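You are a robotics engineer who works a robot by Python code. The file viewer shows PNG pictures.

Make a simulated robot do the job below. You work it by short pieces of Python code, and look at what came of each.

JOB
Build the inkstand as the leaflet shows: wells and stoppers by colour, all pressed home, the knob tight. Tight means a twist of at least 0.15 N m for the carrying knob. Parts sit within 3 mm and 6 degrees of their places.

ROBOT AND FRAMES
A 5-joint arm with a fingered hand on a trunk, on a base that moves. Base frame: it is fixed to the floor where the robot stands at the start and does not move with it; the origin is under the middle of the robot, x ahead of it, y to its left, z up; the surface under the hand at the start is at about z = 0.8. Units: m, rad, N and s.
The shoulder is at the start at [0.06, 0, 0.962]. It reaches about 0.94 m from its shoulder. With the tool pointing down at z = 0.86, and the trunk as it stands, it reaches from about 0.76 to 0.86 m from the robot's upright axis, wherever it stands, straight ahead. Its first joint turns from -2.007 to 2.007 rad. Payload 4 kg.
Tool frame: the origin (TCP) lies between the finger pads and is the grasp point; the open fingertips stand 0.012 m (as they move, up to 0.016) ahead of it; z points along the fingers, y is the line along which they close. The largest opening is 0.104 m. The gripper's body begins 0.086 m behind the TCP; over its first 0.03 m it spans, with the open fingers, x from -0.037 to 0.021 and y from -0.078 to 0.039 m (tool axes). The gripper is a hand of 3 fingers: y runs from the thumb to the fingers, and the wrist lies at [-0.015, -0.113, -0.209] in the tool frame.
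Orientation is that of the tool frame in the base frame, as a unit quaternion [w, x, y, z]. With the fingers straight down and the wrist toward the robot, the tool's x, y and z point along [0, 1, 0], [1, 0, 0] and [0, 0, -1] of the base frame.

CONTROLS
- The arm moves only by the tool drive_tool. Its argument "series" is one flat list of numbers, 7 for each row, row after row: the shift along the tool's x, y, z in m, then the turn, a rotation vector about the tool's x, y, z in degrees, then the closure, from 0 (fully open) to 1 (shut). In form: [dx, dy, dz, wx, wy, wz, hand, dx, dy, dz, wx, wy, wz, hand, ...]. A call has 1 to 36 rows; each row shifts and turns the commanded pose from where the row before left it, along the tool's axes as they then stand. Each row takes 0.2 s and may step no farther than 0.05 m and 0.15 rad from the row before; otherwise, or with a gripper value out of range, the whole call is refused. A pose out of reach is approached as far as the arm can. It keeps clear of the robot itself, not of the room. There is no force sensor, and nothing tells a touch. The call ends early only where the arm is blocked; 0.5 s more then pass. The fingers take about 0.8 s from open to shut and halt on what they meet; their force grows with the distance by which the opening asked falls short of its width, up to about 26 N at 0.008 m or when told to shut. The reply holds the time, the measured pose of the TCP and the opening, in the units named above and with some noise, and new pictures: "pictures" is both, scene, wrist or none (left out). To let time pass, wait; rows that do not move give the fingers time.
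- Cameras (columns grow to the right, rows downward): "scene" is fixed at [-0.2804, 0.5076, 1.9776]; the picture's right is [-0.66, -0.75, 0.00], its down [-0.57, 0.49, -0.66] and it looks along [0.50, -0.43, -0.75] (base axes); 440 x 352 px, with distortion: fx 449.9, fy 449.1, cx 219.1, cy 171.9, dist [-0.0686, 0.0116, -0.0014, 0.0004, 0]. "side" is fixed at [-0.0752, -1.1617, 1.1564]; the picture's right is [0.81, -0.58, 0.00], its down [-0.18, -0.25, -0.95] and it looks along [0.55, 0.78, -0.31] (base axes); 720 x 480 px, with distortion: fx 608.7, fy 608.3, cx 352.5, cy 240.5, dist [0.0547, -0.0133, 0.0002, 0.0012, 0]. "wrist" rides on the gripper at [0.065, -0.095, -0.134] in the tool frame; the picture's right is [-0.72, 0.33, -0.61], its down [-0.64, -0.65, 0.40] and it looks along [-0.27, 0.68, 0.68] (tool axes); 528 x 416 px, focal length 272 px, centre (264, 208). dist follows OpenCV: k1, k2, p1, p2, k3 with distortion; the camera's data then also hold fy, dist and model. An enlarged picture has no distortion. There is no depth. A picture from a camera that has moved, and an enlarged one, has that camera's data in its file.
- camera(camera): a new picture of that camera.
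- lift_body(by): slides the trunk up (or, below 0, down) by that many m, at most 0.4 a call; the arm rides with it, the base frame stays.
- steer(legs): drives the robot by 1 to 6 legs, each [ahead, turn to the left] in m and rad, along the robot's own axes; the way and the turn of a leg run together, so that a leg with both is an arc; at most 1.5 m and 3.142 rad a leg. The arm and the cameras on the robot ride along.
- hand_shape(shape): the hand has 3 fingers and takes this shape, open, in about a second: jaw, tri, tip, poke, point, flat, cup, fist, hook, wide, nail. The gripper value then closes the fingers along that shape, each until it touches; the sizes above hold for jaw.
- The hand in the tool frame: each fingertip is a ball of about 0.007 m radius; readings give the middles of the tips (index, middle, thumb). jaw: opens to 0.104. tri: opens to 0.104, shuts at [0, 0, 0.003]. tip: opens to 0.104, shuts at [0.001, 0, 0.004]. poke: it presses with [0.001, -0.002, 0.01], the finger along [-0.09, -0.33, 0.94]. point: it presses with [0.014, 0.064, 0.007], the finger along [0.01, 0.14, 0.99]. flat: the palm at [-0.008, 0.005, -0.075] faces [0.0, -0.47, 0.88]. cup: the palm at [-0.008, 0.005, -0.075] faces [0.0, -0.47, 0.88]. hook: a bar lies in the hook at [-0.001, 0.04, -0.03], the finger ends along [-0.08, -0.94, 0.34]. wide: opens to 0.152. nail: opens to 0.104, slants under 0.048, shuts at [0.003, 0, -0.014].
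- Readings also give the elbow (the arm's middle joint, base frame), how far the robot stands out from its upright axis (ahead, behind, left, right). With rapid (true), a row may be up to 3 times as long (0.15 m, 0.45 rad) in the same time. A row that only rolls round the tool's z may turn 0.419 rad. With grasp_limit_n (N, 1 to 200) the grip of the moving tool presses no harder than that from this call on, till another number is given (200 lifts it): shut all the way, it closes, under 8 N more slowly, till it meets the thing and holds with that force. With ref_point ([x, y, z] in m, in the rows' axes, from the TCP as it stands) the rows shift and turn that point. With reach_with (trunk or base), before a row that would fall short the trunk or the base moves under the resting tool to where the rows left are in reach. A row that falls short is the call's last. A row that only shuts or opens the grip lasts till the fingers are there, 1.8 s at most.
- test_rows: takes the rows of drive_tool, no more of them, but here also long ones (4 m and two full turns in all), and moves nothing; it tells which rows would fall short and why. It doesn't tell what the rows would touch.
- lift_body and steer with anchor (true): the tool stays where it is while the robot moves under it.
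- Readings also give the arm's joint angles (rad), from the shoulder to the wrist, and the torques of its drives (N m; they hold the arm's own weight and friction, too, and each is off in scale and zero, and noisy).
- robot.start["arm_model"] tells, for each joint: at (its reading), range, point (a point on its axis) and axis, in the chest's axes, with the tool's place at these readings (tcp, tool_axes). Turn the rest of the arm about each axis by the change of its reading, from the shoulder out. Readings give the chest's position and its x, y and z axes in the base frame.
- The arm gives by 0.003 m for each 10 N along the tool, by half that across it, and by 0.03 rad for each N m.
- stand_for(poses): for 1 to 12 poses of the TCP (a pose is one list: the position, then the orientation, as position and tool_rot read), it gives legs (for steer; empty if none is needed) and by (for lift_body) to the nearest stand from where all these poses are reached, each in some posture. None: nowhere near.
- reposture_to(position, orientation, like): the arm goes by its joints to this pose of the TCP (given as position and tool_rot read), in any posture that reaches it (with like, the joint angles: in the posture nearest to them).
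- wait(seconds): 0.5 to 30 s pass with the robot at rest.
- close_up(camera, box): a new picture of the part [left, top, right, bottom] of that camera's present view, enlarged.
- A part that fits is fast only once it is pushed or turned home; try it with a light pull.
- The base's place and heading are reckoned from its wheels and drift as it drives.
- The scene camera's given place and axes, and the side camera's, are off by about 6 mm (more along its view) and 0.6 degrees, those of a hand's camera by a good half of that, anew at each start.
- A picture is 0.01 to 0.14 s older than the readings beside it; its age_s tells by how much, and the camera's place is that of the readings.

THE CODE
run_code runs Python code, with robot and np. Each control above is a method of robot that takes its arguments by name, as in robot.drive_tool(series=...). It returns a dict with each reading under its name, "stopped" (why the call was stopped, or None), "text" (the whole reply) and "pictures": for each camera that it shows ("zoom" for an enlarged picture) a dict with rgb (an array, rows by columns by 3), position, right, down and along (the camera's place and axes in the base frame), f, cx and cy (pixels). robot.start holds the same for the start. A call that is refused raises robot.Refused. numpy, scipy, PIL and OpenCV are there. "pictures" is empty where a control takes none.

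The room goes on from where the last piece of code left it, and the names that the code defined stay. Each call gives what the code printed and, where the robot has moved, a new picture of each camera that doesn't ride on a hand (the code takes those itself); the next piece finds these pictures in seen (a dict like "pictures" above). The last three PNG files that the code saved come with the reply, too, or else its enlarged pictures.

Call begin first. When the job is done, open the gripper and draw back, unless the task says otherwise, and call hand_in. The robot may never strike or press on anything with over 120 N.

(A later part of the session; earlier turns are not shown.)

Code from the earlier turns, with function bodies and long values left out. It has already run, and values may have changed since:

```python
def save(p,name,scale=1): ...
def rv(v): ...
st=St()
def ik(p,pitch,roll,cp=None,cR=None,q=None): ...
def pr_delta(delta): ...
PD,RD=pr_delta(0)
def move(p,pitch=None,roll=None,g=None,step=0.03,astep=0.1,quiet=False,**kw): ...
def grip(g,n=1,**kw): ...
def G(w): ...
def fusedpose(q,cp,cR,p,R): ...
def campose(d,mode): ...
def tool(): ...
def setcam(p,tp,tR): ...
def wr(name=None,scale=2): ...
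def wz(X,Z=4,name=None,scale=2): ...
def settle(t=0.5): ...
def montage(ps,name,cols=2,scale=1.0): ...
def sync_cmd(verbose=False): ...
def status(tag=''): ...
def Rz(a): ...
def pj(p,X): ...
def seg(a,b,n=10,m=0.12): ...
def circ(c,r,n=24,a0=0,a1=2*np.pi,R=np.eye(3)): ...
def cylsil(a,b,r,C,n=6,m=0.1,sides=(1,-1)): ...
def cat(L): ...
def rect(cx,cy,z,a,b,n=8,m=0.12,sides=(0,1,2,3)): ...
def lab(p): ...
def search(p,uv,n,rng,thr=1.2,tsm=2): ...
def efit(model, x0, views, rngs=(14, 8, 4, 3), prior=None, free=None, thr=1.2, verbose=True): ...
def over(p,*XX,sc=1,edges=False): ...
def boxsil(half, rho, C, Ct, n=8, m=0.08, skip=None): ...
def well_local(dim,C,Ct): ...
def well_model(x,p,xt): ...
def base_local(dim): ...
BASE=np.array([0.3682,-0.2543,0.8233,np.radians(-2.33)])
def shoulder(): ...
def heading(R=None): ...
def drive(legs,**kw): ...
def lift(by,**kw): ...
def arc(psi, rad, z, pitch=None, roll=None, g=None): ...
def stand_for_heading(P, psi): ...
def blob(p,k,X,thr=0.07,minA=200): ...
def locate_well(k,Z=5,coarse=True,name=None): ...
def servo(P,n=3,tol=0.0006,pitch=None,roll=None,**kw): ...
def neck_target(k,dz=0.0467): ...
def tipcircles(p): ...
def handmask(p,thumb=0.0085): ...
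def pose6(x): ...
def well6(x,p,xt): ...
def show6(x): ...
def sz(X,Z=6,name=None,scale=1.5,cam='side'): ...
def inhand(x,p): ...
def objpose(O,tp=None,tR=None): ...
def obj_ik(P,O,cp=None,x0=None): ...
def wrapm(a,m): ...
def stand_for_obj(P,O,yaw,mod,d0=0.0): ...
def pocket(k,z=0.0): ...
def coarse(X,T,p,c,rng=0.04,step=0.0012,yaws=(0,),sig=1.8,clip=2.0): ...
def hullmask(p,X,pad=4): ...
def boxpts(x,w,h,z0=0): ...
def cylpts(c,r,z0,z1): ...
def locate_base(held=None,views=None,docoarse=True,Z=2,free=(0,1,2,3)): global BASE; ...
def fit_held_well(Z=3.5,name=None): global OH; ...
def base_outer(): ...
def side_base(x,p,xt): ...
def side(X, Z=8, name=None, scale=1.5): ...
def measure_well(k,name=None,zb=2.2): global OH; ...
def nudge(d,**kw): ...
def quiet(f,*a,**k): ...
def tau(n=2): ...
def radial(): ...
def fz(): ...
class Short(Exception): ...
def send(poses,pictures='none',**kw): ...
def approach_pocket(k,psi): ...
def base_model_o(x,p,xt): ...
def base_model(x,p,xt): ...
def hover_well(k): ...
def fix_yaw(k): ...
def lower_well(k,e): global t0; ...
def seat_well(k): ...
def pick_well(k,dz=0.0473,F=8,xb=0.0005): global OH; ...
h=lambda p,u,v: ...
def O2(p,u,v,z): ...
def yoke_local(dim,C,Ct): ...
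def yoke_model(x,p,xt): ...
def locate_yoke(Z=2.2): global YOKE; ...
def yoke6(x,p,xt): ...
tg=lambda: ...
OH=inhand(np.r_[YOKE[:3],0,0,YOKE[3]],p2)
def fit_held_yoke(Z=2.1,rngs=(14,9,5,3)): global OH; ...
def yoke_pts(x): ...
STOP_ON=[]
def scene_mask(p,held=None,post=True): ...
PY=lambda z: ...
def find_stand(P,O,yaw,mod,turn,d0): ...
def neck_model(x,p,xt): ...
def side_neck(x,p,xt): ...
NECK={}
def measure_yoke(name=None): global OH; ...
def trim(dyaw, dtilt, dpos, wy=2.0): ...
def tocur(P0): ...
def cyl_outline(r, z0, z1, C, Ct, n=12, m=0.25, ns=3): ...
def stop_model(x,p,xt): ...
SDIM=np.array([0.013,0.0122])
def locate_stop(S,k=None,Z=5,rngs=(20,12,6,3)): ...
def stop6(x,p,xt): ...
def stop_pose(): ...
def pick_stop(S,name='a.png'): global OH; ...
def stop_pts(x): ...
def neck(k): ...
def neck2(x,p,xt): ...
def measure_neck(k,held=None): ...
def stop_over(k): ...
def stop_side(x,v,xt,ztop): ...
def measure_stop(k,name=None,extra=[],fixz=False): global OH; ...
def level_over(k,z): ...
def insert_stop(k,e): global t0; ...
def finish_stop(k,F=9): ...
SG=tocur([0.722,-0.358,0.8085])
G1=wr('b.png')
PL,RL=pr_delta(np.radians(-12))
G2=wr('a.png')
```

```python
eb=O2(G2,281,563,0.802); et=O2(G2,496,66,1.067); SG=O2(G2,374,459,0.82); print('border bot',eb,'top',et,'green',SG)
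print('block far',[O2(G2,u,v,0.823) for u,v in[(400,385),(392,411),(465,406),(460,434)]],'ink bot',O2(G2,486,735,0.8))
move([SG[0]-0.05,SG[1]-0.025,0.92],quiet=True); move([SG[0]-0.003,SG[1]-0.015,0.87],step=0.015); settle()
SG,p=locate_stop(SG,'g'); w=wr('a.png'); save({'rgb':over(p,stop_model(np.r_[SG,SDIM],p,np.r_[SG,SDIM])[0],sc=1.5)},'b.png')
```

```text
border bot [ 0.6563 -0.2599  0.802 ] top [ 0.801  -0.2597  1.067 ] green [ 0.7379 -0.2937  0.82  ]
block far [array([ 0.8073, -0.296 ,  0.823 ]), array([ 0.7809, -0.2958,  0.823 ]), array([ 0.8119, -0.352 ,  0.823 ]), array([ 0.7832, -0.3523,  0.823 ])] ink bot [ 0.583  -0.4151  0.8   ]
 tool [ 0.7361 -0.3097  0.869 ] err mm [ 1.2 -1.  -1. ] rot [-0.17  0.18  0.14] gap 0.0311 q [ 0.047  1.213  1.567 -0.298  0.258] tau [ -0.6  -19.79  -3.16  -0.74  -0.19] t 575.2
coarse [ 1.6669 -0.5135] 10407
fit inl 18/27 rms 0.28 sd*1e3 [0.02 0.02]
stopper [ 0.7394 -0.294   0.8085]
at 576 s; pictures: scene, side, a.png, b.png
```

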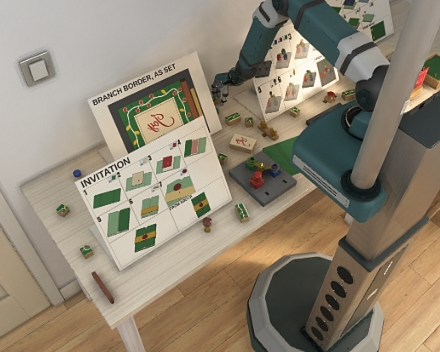

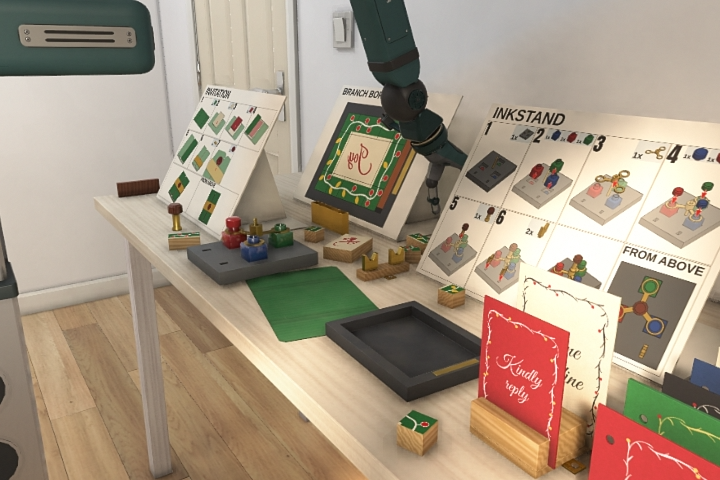

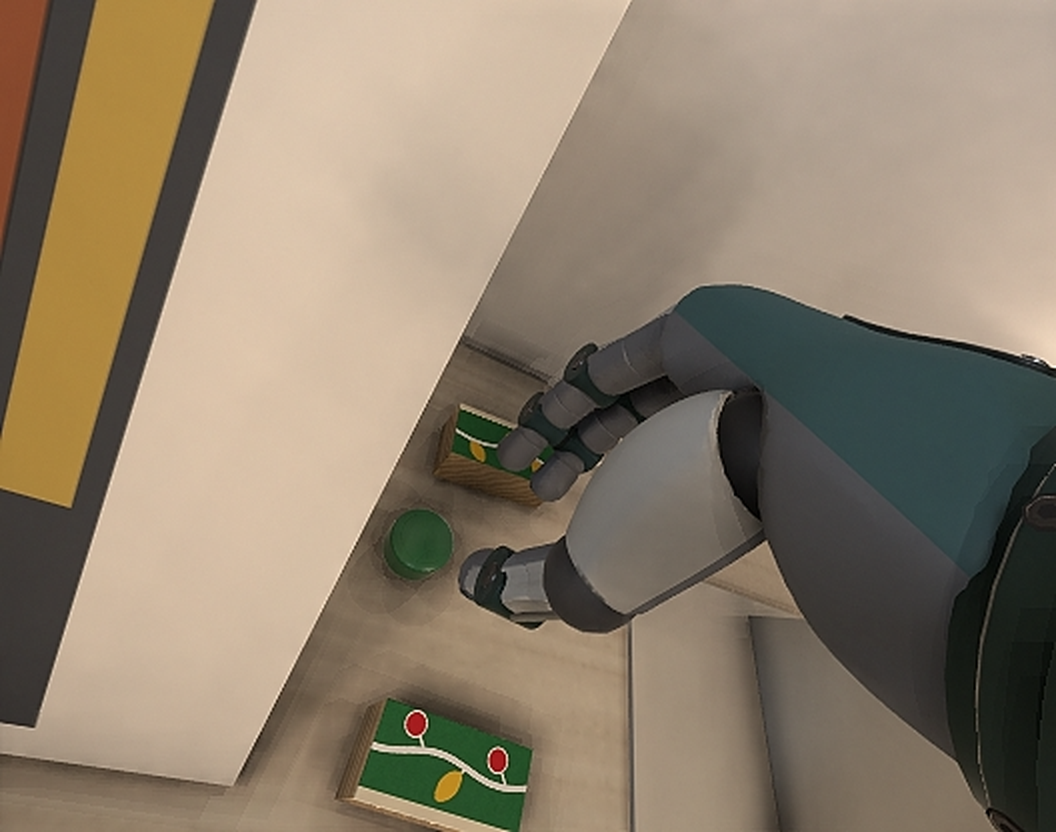

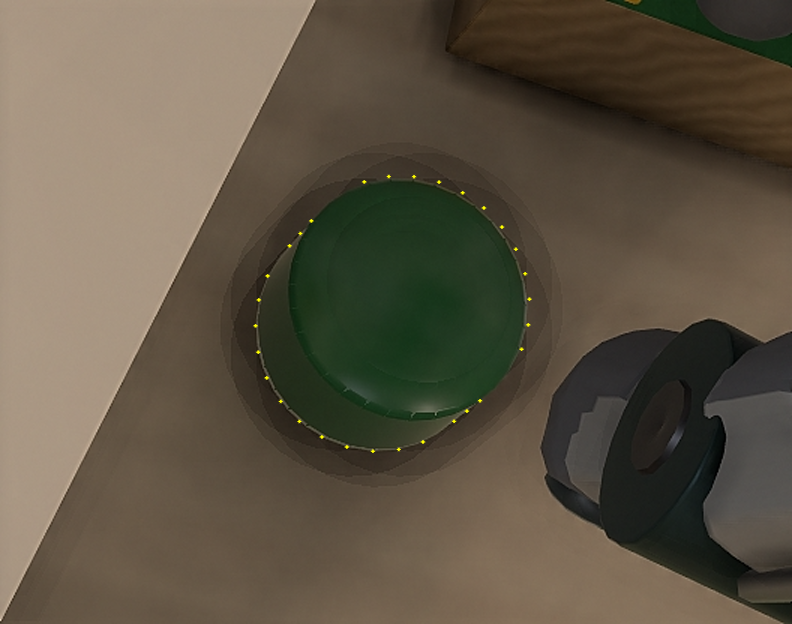

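```python
def pick_stop(S,name='a.png',gap=0.040,h=0.0066,yb=0.0009):
    global OH
    tg=lambda: S+[0,0,h]-st.Rc@np.array([-0.0002,yb,0.0036])
    if abs(st.g-G(gap))>0.01: grip(G(gap))
    servo(tg()+[0,0,0.03]); settle(); S,p0=locate_stop(S)
    servo(tg()+[0,0,0.015]); settle(); S,p0=locate_stop(S,rngs=(14,8,4,3)); print('err',(tg()-tool()[0])*1e3)
    servo(tg(),step=0.003); settle(); S,p1=locate_stop(S,rngs=(10,6,3)); e=tg()-tool()[0]; print('grasp err',e*1e3)
    if np.abs(e).max()>0.003: print('too far'); save(p1,name); return False
    if np.abs(e[:2]).max()>0.0009: nudge(e*0.5); S,p1=locate_stop(S,rngs=(10,6,3)); print('grasp err',(tg()-tool()[0])*1e3)
    OH=inhand(np.r_[S,0,0,0],p1)
    grip(1.0,grasp_limit_n=5); grip(1.0,grasp_limit_n=9); settle(); p2=wz(S,5)
    move(st.pc+[0,0,0.008],step=0.004,quiet=True); move(st.pc+[0,0,0.02],step=0.015,quiet=True); settle()
    x0=stop_pose(); p=wz(x0[:3]+[0,0,0.006],5); p['mask']=handmask(p)
    x=efit(stop6,x0,[p],rngs=(14,8,4,3),prior=lambda x:np.r_[(x[2]-x0[2])/0.0001,x[3:5]/0.02]); OH=inhand(np.r_[x,0],p); print('held',x,OH[0]*1e3,st.gap,st.tips.ravel())
    montage([p0,p1,p2,over(p,stop6(x,p,x)[0])],name); return True
pick_stop(SG,gap=0.031,h=0.0075,yb=0.0015); wr('b.png');
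```

```text
servo left mm [-0.1 -1.1  1. ] tool [ 0.738  -0.2928  0.8486] head -13.59
fit inl 10/11 rms 0.52 sd*1e3 [0.04 0.07]
stopper [ 0.7381 -0.2931  0.8085]
servo left mm [-0.  -0.2  0.3] tool [ 0.7366 -0.2929  0.8343] head -13.59
fit inl 12/14 rms 0.56 sd*1e3 [0.05 0.06]
stopper [ 0.7385 -0.2934  0.8085]
err [  0.3781  -0.4997 -14.7132]
servo left mm [-0.1 -0.3  0. ] tool [ 0.737  -0.2931  0.8196] head -13.65
fit inl 5/5 rms 0.48 sd*1e3 [0.11 0.07]
stopper [ 0.739  -0.294   0.8085]
grasp err [ 0.5087 -0.9446  0.0207]
fit inl 5/5 rms 0.56 sd*1e3 [0.13 0.09]
stopper [ 0.7385 -0.2929  0.8085]
grasp err [-0.4618 -0.1843  0.3967]
grip 1.0 gap 0.0178 tips [[0.0087, 0.0154, 0.0038], [-0.0086, 0.0155, 0.0036], [0.0001, -0.0204, 0.0029]]
grip 1.0 gap 0.0182 tips [[0.0087, 0.0154, 0.0038], [-0.0086, 0.0155, 0.0036], [0.0002, -0.0186, 0.0028]]
fit inl 8/10 rms 0.55 sd*1e3 [ 0.14  0.09  0.05 10.78 11.16]
held [ 0.7384 -0.2919  0.8369  0.0012 -0.0021] [-0.5872  0.6491 10.734 ] 0.0164 [ 0.0087  0.0154  0.0038 -0.0089  0.0153  0.0049  0.0002 -0.0186  0.0028]
at 590 s; pictures: scene, side, a.png, b.png
```

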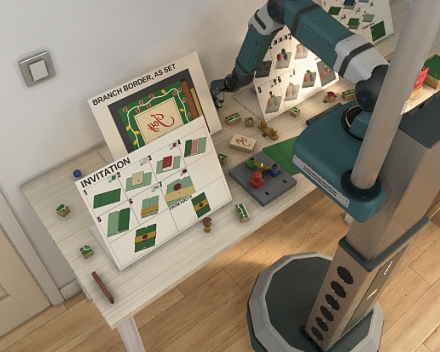

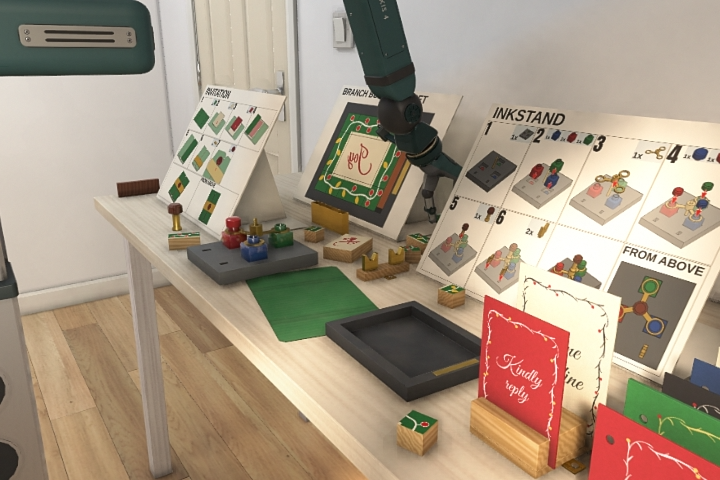

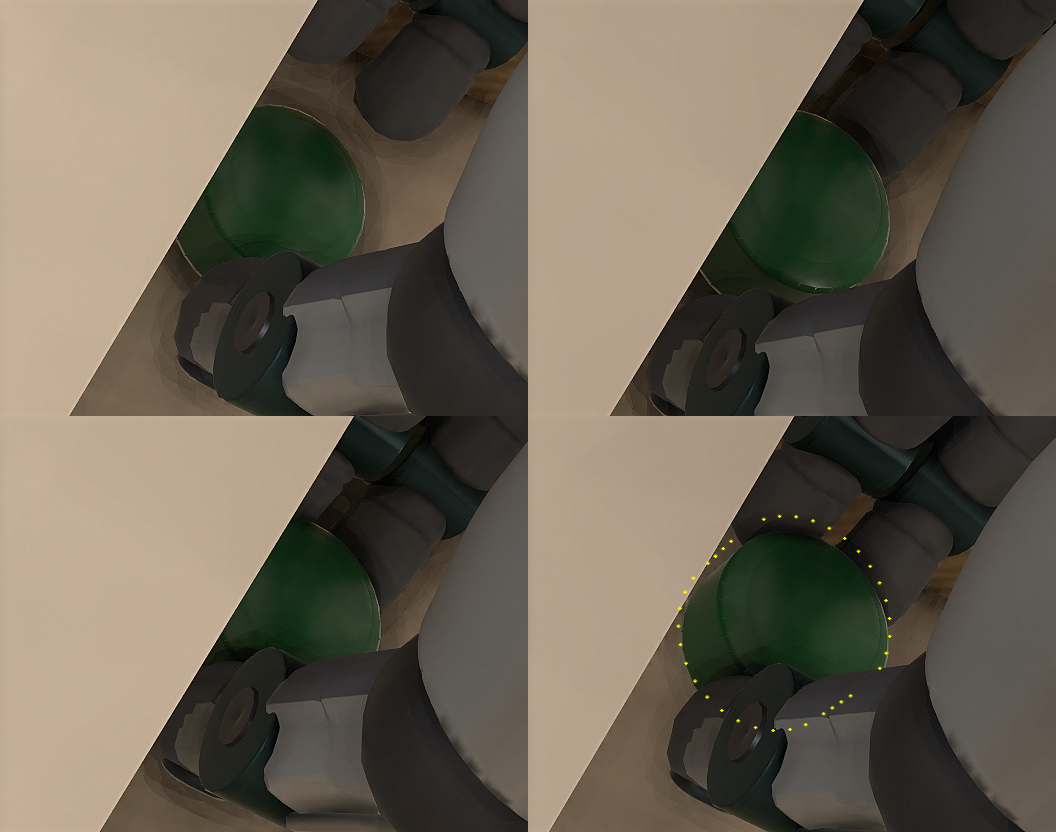

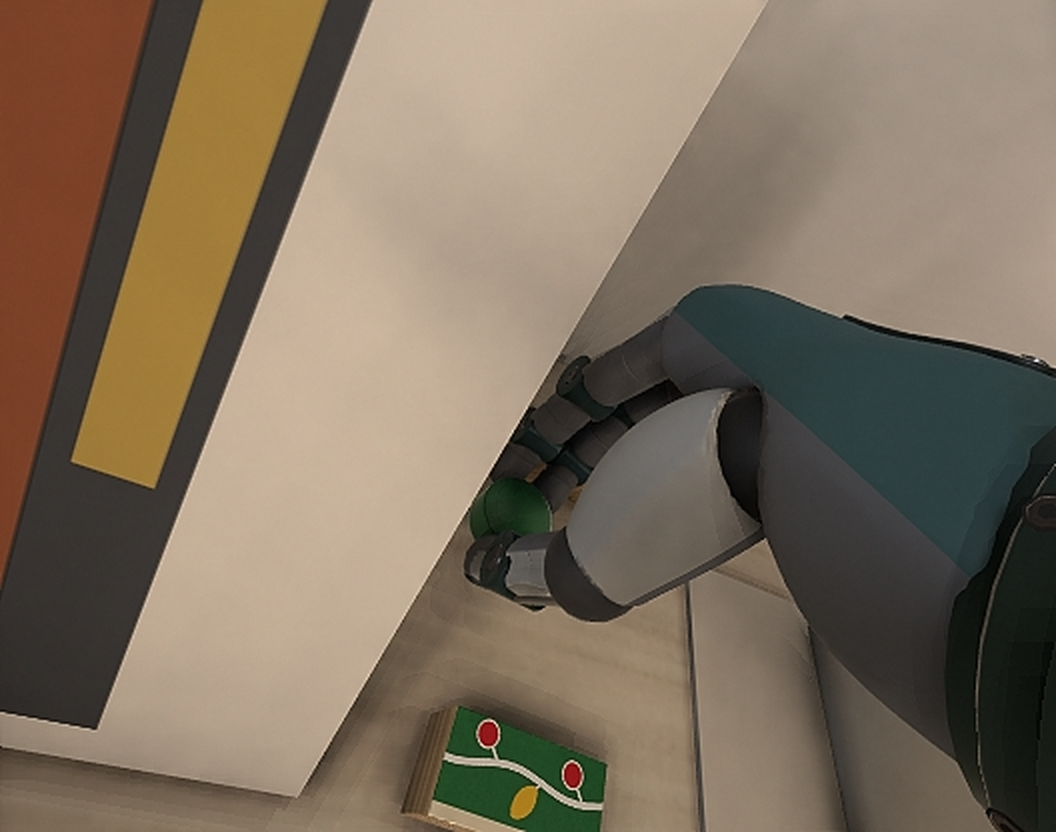

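```python
move(st.pc+[-0.005,-0.02,0.012],step=0.008,quiet=True); move([0.62,-0.325,0.90],step=0.015,quiet=True); settle()
w=wz(stop_pose()[:3]+[0,0,0.005],5); s_=sz([0.60,-0.375,0.895],9); print(st.gap,st.tips)
montage([w,s_],'a.png')
```

```text
0.0162 [[ 0.0087  0.0154  0.0038]
 [-0.0084  0.0141  0.0049]
 [ 0.0002 -0.0186  0.0028]]
at 593 s; pictures: scene, side, a.png
```

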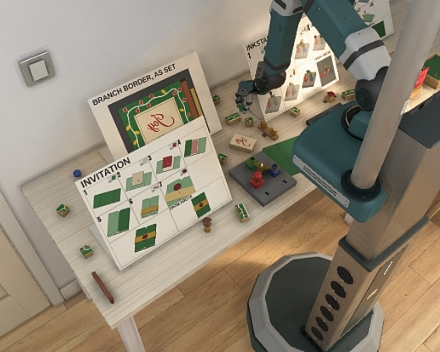

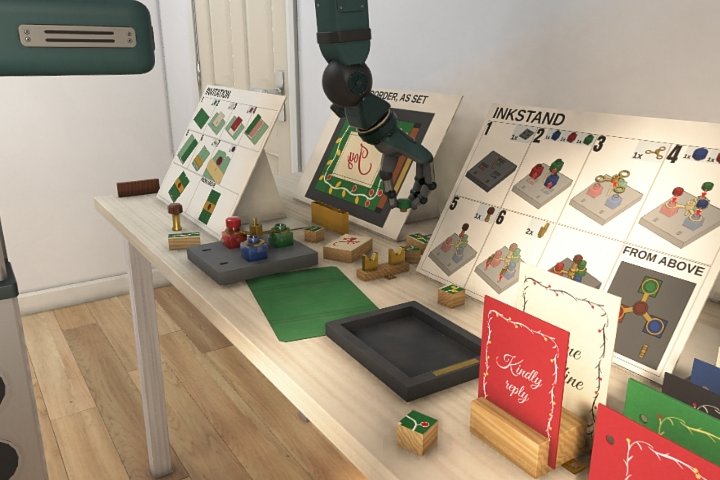

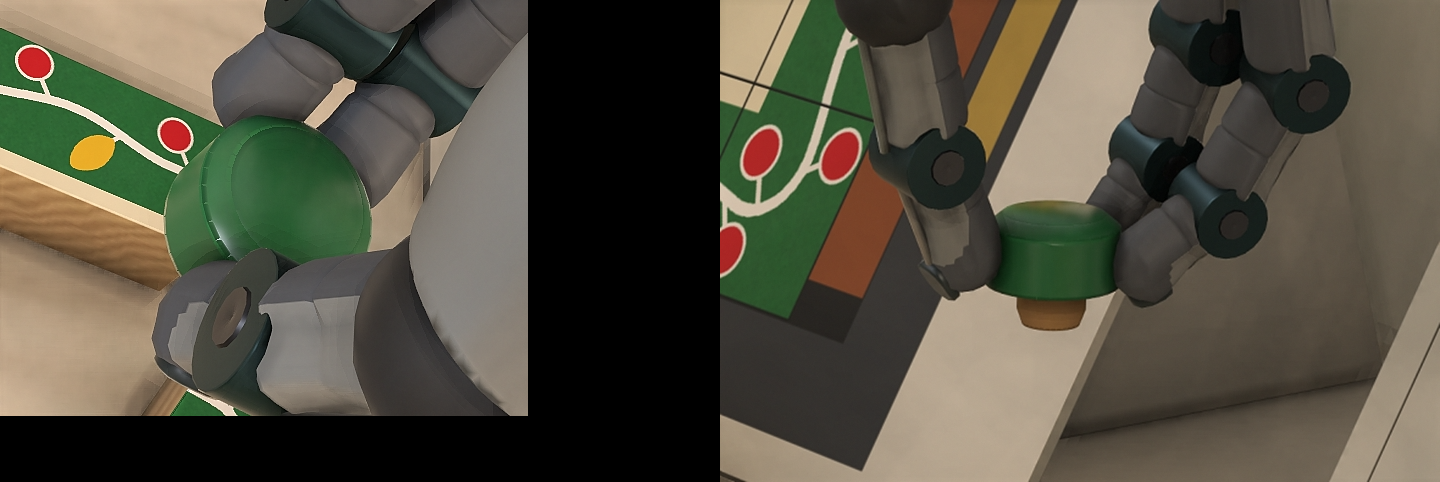

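```python
move([0.56,-0.325,1.02],step=0.02,quiet=True); move([0.56,-0.325,1.15],step=0.025,quiet=True)
drive([[-0.17,0]])
arc(np.radians(10),0.43,1.15)
drive([[0,np.radians(-90)]])
arc(np.radians(-25),0.45,1.15)
drive([[-0.27,0]])
move([0.38,-0.20,1.05],quiet=True); settle()
locate_base(stop_pts(stop_pose()),Z=2.2)
def stop_over(k):
    p=neck(k)+[0,0,0.06]-ik(neck(k),st.pitch,st.roll)[1]@OH[0]; move(p+[0,0,0.05],quiet=True); move(p,quiet=True); settle()
    locate_base(stop_pts(stop_pose()),Z=1.7)
    p=neck(k)+[0,0,0.034]-st.Rc@OH[0]; move(p,quiet=True,step=0.012); settle()
    locate_base(stop_pts(stop_pose()),Z=1.7,docoarse=False); print('heading',np.degrees(heading()-BASE[3]))
    ims=measure_neck(k,stop_pts(stop_pose())); return measure_stop(k,'a.png',ims,fixz=True)
e=stop_over('g')
```

```text
base [-0.1051 -0.2958 -0.01  ] -0.6 shoulder [-0.0428 -0.2963  1.3081] tcp [ 0.3935 -0.3231  1.1505] stopped None
 tool [ 0.3807 -0.2203  1.1498] err mm [ 0.1  1.3 -0.2] rot [-0.01  0.23  0.14] gap 0.0166 q [-0.129  0.162  2.426 -0.105  0.264] tau [-0.63 -9.09 -5.09 -0.75 -0.07] t 600.1
base [-0.1045 -0.2985 -1.565 ] -89.7 shoulder [-0.1032 -0.3562  1.3072] tcp [-0.0237 -0.78    1.1519] stopped None
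 tool [ 0.3056 -0.5479  1.1496] err mm [ 1.  -1.6 -0.4] rot [-0.01 -0.04 -0.12] gap 0.0176 q [-1.079  0.208  2.363 -0.093  0.264] tau [-0.76 -9.95 -5.76 -0.79 -0.13] t 607.0
base [-0.1049 -0.0331 -1.568 ] -89.8 shoulder [-0.1051 -0.0924  1.3079] tcp [ 0.305  -0.2817  1.1509] stopped None
coarse 1.59 [ 2.  -0.4  0. ] 0.0
fit inl 112/126 rms 0.54 sd*1e3 [0.05 0.09 0.2  0.97]
base [ 0.3917 -0.2106  0.8233] 1.02
coarse 0.95 [ 2.  -6.4  0. ] -1.0
fit inl 44/50 rms 0.74 sd*1e3 [0.11 0.23 0.57 3.14]
base [ 0.3915 -0.217   0.8218] 0.21
fit inl 40/43 rms 0.67 sd*1e3 [0.25 0.23 0.59 3.62]
base [ 0.3915 -0.2159  0.8221] 1.71
heading -29.051847540857075
fit inl 38/61 rms 0.75 sd*1e3 [0.05 0.09 0.07]
NECK g off nominal [ 0.14  0.38 34.97]
fit inl 32/42 rms 0.64 sd*1e3 [0.12 0.2  0.45 3.51]
base [ 0.3905 -0.2159  0.8233] 0.82
fit inl 39/48 rms 0.61 sd*1e3 [0.06 0.08 0.03 3.74 5.06]
STOP plug end err mm [ 0.44 -3.33 23.13] tilt [ 0.96 -2.81] in hand [-2.19  1.94 12.55] 0.0165
at 616 s; pictures: scene, side, a.png
```

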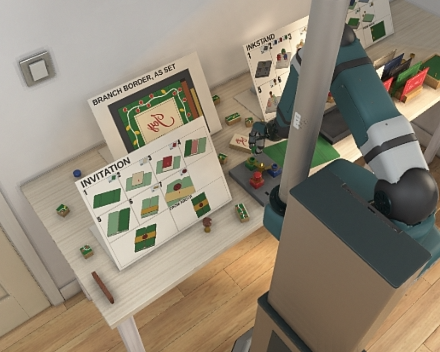

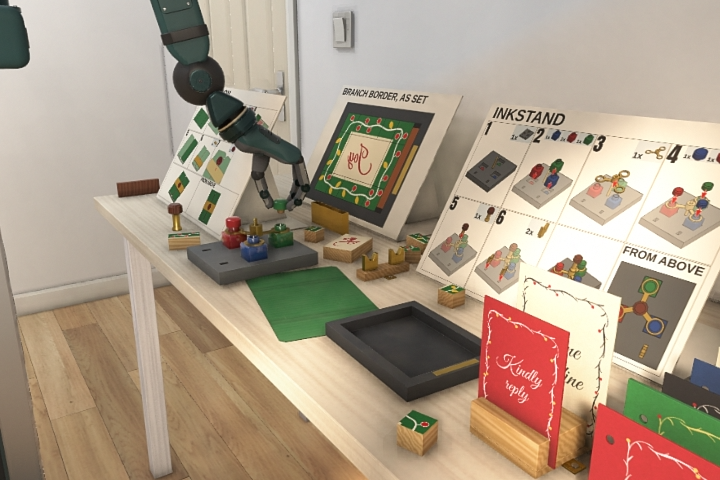

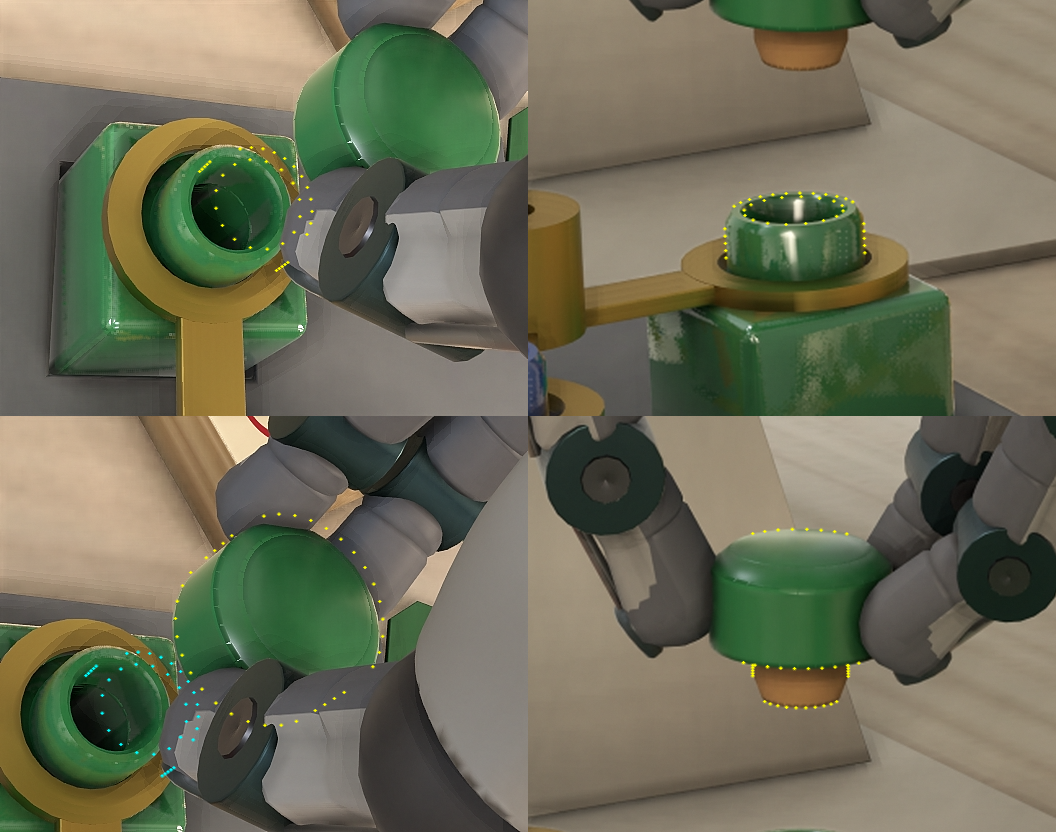

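```python
BASE=np.array([0.3917,-0.2106,0.8233,np.radians(1.02)]); NECK['g']=np.array([0.0455,-0.0004,0.0352])
def base_views():
    # two close-ups: near half and far half of the base
    return [wz(BASE[:3]+Rz(BASE[3])@[-0.055,0.02,0],2.0),wz(BASE[:3]+Rz(BASE[3])@[0.03,0.02,0],2.0)]
def track_base(held,rngs=(6,4,3,2)):
    global BASE
    vs=base_views(); B0=BASE.copy()
    for p in vs: p['mask']=scene_mask(p,held)
    BASE=efit(base_model,BASE,vs,rngs=rngs,thr=0.9,prior=lambda x:np.r_[(x[2]-0.8234)/0.0005,(x[:2]-B0[:2])/0.002,(x[3]-B0[3])/0.003]); print('BASE',BASE[:3],np.degrees(BASE[3]).round(2)); return vs
vs=track_base(stop_pts(stop_pose()))
ims=measure_neck('g',stop_pts(stop_pose()))
def measure_stop(k,name=None,extra=[],fixz=False):
    global OH
    x0=stop_pose(); track_base(stop_pts(x0))
    p=wz(x0[:3]+[0,0,0.003],5); p['mask']=handmask(p); s_=side(x0[:3],12)
    mdl=lambda x,v,xt: stop_side(x,v,xt,neck(k)[2]) if v is s_ else stop6(x,v,xt)
    if fixz:
        x0[3:5]=0; d=x0[:3]-p['position']; d/=np.linalg.norm(d); best=None
        for t in np.arange(-0.005,0.0051,0.0005):
            xx=x0.copy(); xx[:3]+=d*t; X,T=mdl(xx,s_,xx); uv=pj(s_,X); tt=pj(s_,X+T*1e-4)-uv; tt/=np.linalg.norm(tt,axis=1)[:,None]
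            off,ok=search(s_,uv,np.c_[tt[:,1],-tt[:,0]],10,2.0); sc=(ok*np.exp(-off**2/18)).sum()
            if best is None or sc>best[0]: best=(sc,xx)
        x0=best[1]
    x=efit(mdl,x0,[p,s_],rngs=(14,10,6,4,3) if fixz else (9,6,4,3),prior=lambda x:(x[3:5]-x0[3:5])/0.03); OH=inhand(np.r_[x,0],p)
    u=rv([x[3],x[4],0])[:,2]; e=x[:3]-u*0.008-neck(k)
    print('STOP plug end err mm',(e*1e3).round(2),'tilt',np.degrees(u[:2]).round(2),'in hand',(OH[0]*1e3).round(2),st.gap)
    if name: montage(extra+[over(p,mdl(x,p,x)[0],neck2(neck(k),p,neck(k))[0]),over(s_,mdl(x,s_,x)[0])[30:446,96:624]],name)
    return e
OH=(np.array([-0.0008,0.0,0.0115]),OH[1])
e=measure_stop('g','a.png',[over(v,base_model(BASE,v,0)[0]) for v in vs]+ims,fixz=True)
```

```text
fit inl 103/113 rms 0.60 sd*1e3 [0.06 0.05 0.14 0.92]
BASE [ 0.3904 -0.2105  0.8237] 0.97
fit inl 52/69 rms 0.70 sd*1e3 [0.04 0.04 0.06]
NECK g off nominal [ 0.1   0.02 35.07]
fit inl 89/101 rms 0.51 sd*1e3 [0.11 0.06 0.17 0.94]
BASE [ 0.3907 -0.2107  0.8231] 1.13
fit inl 39/50 rms 0.41 sd*1e3 [0.03 0.03 0.02 2.51 3.26]
STOP plug end err mm [-1.47 -7.69 24.34] tilt [ 0.76 -2.62] in hand [-2.14  0.02 11.45] 0.0165
at 616 s; pictures: a.png
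```

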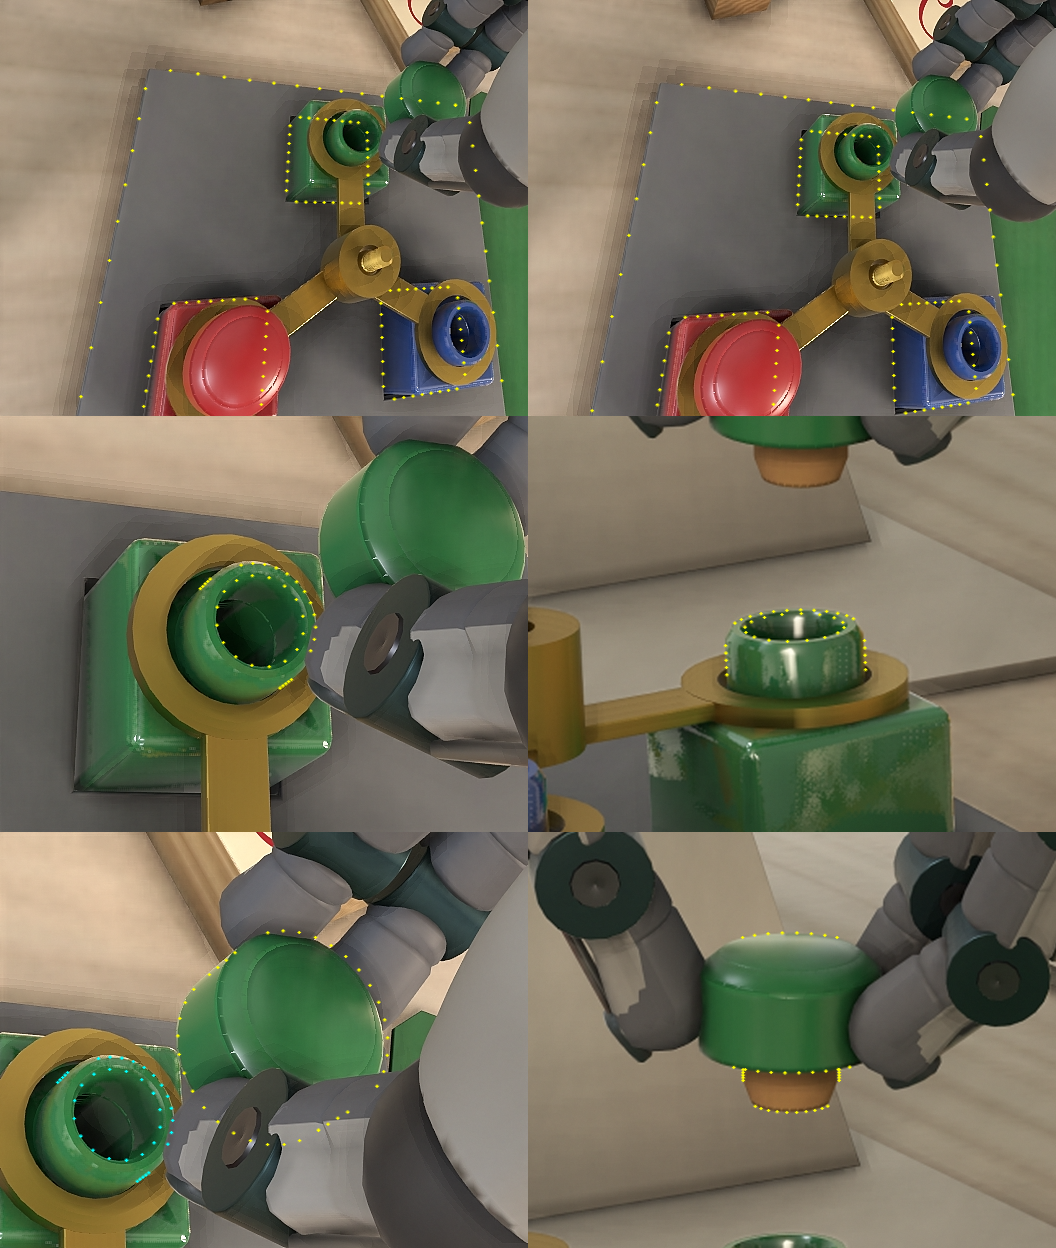

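```python
level_over('g',0.016); e=quiet(measure_stop,'g'); ims=quiet(measure_neck,'g',stop_pts(stop_pose()))
level_over('g',0.005); e=quiet(measure_stop,'g','b.png',ims)
e=insert_stop('g',e)
```

```text
BASE [ 0.3907 -0.2101  0.8226] 1.13
STOP plug end err mm [ 0.62 -0.24 15.76] tilt [0.12 0.06] in hand [-2.04 -0.13 11.56] 0.0165
NECK g off nominal [ 0.03  0.01 35.08]
BASE [ 0.3918 -0.2103  0.8229] 1.15
STOP plug end err mm [ 0.79 -0.12  5.02] tilt [ 0.32 -0.  ] in hand [-1.98 -0.09 11.66] 0.0165
BASE [ 0.3907 -0.2108  0.8226] 1.11
STOP plug end err mm [-0.17  0.47  2.29] tilt [ 0.41 -0.08] in hand [-1.99 -0.16 11.69] 0.0165
F -1.2
BASE [ 0.3904 -0.2116  0.8235] 1.07
STOP plug end err mm [-0.41  0.4  -2.22] tilt [-0.9  -0.13] in hand [-1.59 -0.5  10.86] 0.0173
at 623 s; pictures: scene, side, b.png, a.png
```

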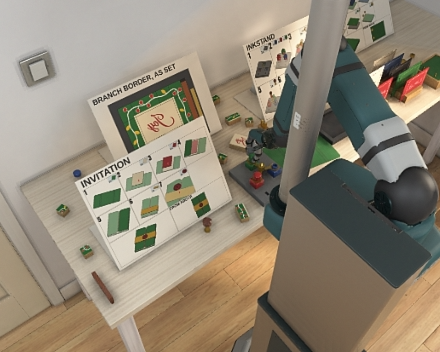

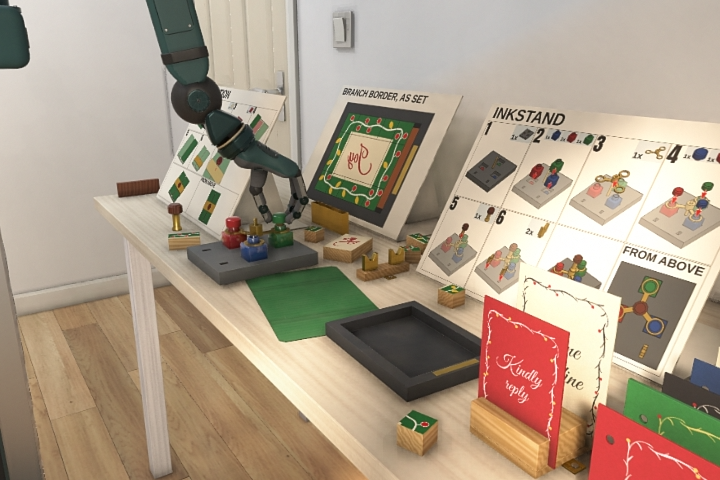

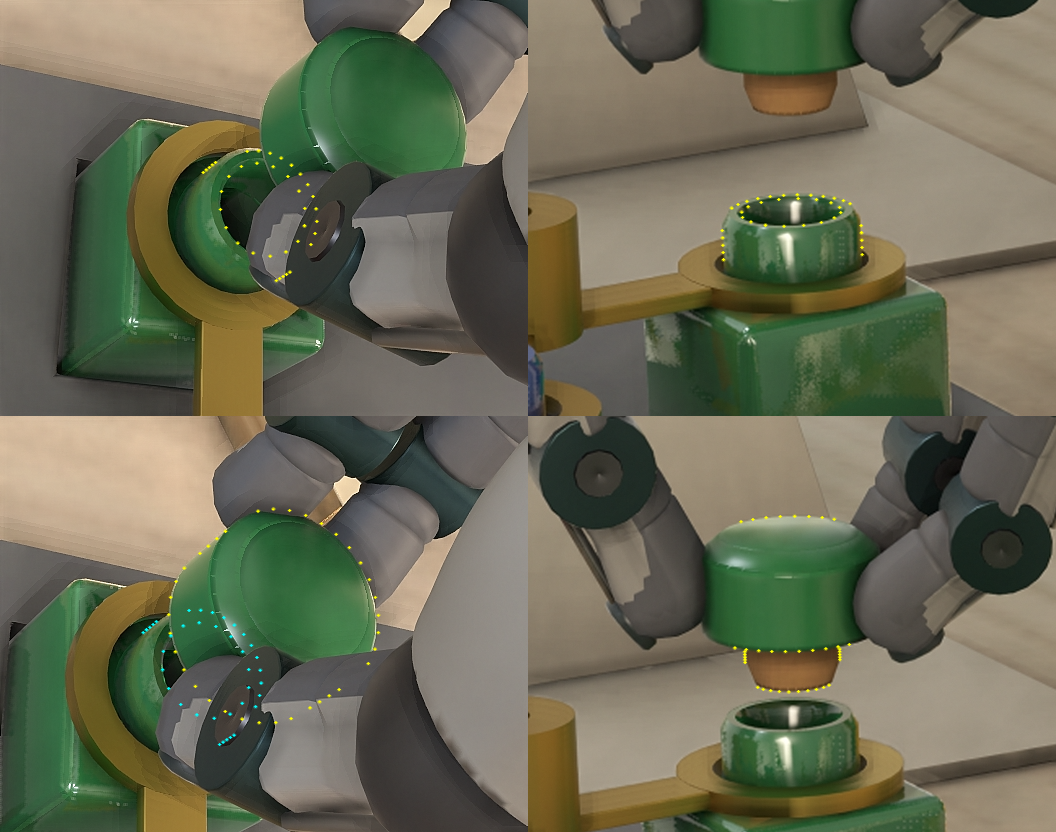

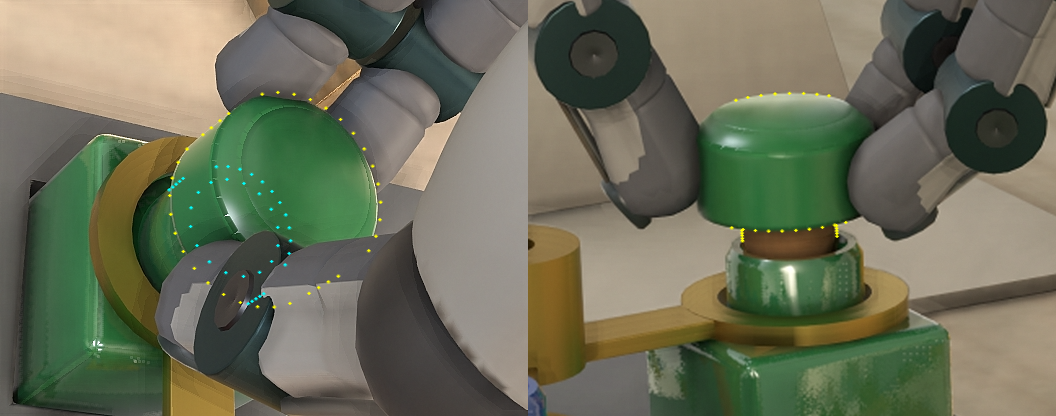

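```python
def home_stop(k,e):
    for i in range(8):
        nudge([-e[0]*0.3*(i<3),-e[1]*0.3*(i<3),-0.002],step=0.001); print('F',fz().round(1),'z',tool()[0][2].round(4))
        if i<3: e=quiet(measure_stop,k)
        if fz()>8: break
    A=side(neck(k)-[0,0,0.012],10)
    nudge([0,0,tool()[0][2]-st.pc[2]+0.001],step=0.002); nudge([0,0,0.002],step=0.001); print('pull',fz().round(1),'z',tool()[0][2].round(4))
    B=side(neck(k)-[0,0,0.012],10)
    montage([A['rgb'][:,96:624],B['rgb'][:,96:624]],'a.png')
home_stop('g',e)
```

```text
F -1.0 z 0.8726
BASE [ 0.3911 -0.2113  0.8224] 1.1
STOP plug end err mm [ 0.01  0.21 -4.65] tilt [-0.88 -0.27] in hand [-1.76 -0.03 11.63] 0.0173
F -0.1 z 0.8706
BASE [ 0.3907 -0.2106  0.8222] 1.13
STOP plug end err mm [-0.17 -0.4  -6.28] tilt [-0.84 -0.63] in hand [-1.57 -0.1  11.51] 0.0173
F 1.9 z 0.8695
BASE [ 0.3906 -0.2116  0.8237] 1.02
STOP plug end err mm [-0.06 -0.02 -7.99] tilt [-0.18  0.47] in hand [-1.57 -0.39 10.61] 0.0174
F 3.2 z 0.8681
F 6.5 z 0.8678
F 8.8 z 0.8669
pull -3.2 z 0.8686
at 634 s; pictures: scene, side, a.png
```

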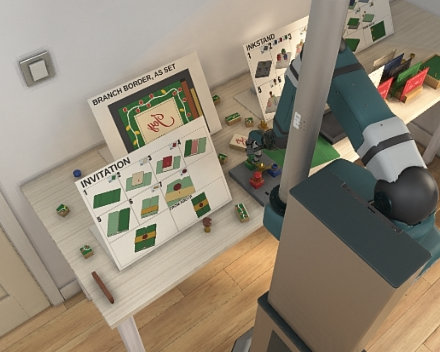

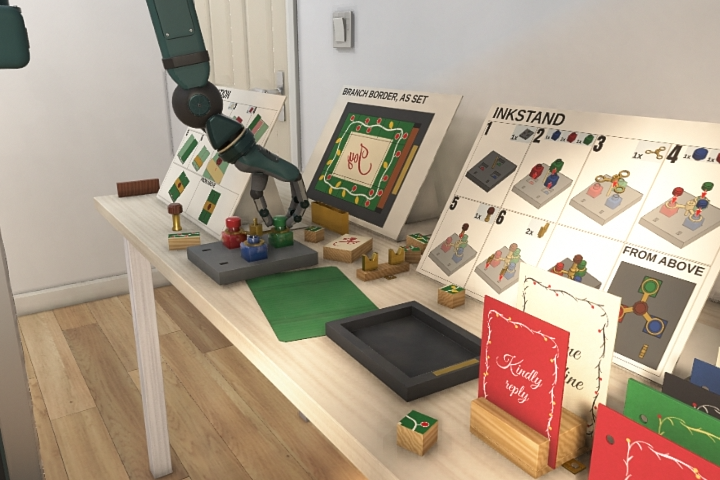

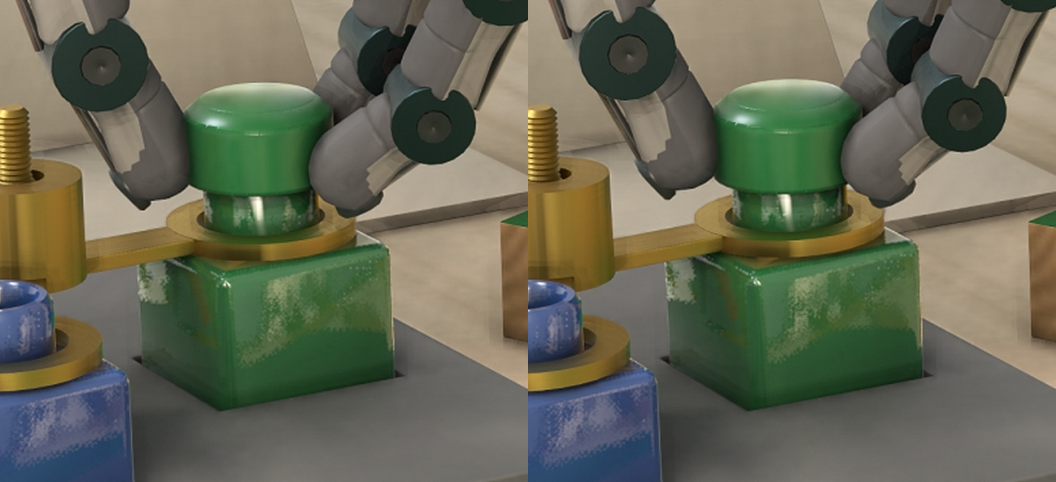

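```python
finish_stop('g',8)
side(BASE[:3]+[0,0,0.025],6,'a.png')
move([0.34,-0.16,1.05],PD,RD,quiet=True); arc(np.radians(-45),0.45,1.19,PD,RD)
drive([[-0.87,0]])
arc(np.radians(-110),0.43,1.19)
drive([[0,np.radians(90)]])
arc(np.radians(-70),0.43,1.19)
drive([[0.30,0]])
settle(); Y5=wr('b.png')
```

```text
F 8.7
BASE [ 0.3911 -0.2104  0.8225] 1.15
STOP plug end err mm [ 1.23 -0.53 -9.34] tilt [-1.29 -1.62] in hand [-1.95  0.6   9.48] 0.0163
grip 0.673076923076923 gap 0.0343 tips [[0.0086, 0.0245, 0.0036], [-0.0082, 0.0239, 0.0047], [-0.0001, -0.0261, 0.0028]]
 tool [ 0.2147 -0.412   1.1911] err mm [ 0.7 -0.4  1.1] rot [-0.01 -0.1  -0.06] gap 0.0349 q [-0.75   0.108  2.311  0.075  0.002] tau [-0.68 -8.52 -6.25 -0.7  -0.11] t 647.7
base [-0.1073  0.8222 -1.564 ] -89.6 shoulder [-0.105   0.7643  1.308 ] tcp [0.2151 0.4463 1.1903] stopped None
 tool [-0.254   0.3614  1.1914] err mm [-2.   1.1  1.4] rot [ 0.17  0.13 -0.06] gap 0.0349 q [ 0.398  0.056  2.372  0.07  -0.005] tau [-0.67 -7.87 -6.46 -0.62 -0.2 ] t 656.1
base [-0.1054  0.822  -0.017 ] -1.0 shoulder [-0.0457  0.8238  1.308 ] tcp [0.3531 0.6635 1.1908] stopped None
 tool [0.1005 0.4193 1.1886] err mm [-0.8 -0.4 -1.4] rot [0.02 0.08 0.03] gap 0.0349 q [ 1.241  0.063  2.375  0.059 -0.003] tau [-0.65 -8.75 -5.9  -0.6  -0.08] t 663.4
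base [ 0.1919  0.8174 -0.018 ] -1.0 shoulder [0.2545 0.8191 1.3069] tcp [0.4014 0.4134 1.1876] stopped None
at 666 s; pictures: scene, side, a.png, b.png
```

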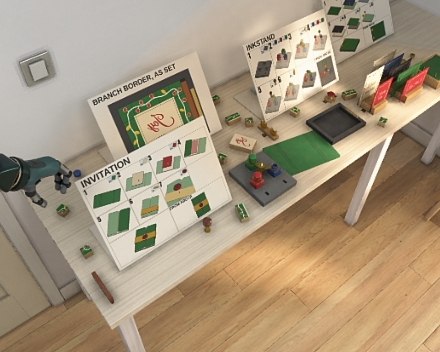

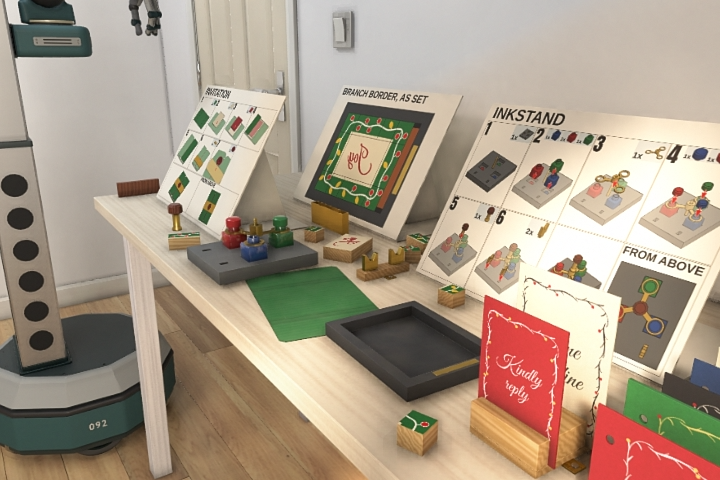

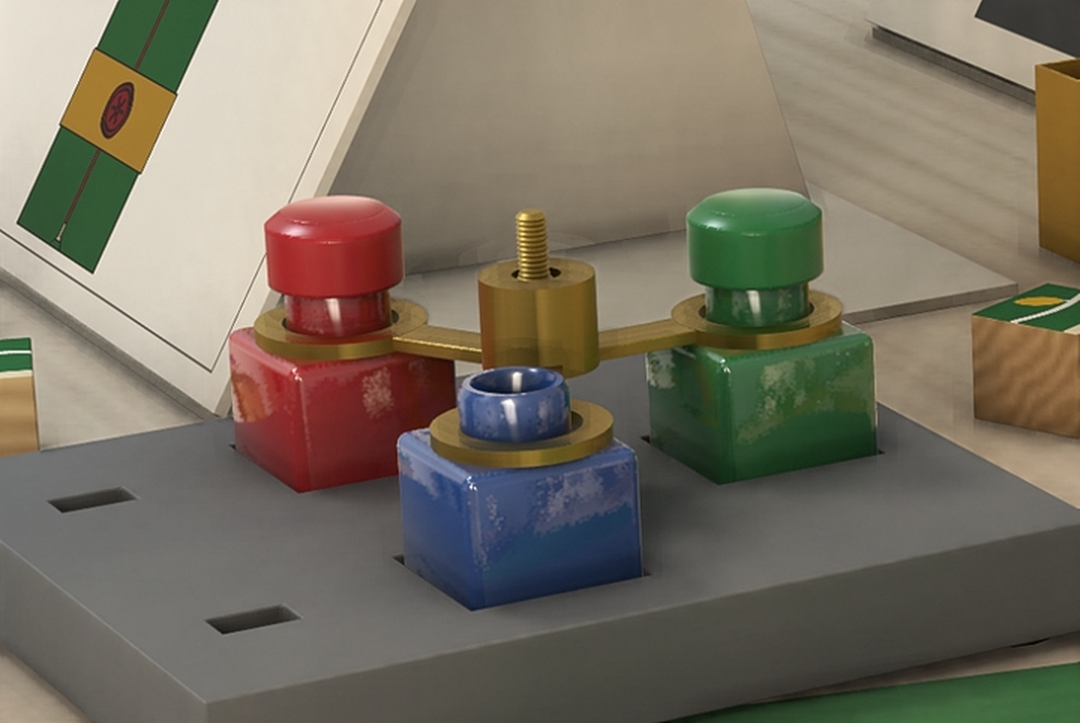

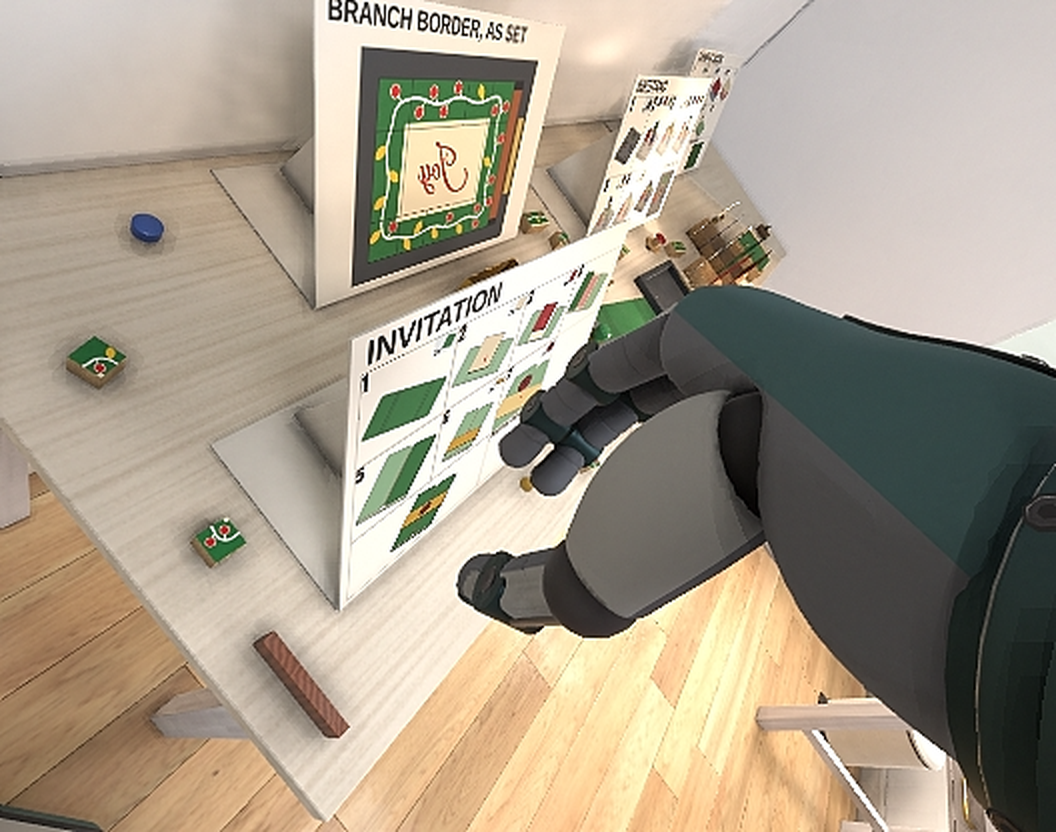

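```python
print('wall',O2(Y5,0,176,0.8),O2(Y5,280,155,0.8),'end',O2(Y5,0,418,0.8),O2(Y5,326,820,0.8),'card top',O2(Y5,352,338,1.067),'border top',O2(Y5,314,307,0.8),'blue',O2(Y5,147,225,0.82),'leg',O2(Y5,152,720,0))
```

```text
wall [0.8526 0.3407 0.8   ] [0.8506 0.0578 0.8   ] end [0.6445 0.4447 0.8   ] [0.2427 0.4354 0.8   ] card top [0.5141 0.3357 1.067 ] border top [0.6488 0.1522 0.8   ] blue [0.7704 0.2676 0.82  ] leg [0.3332 0.4059 0.    ]
at 666 s; pictures: none, as the robot has not moved
```

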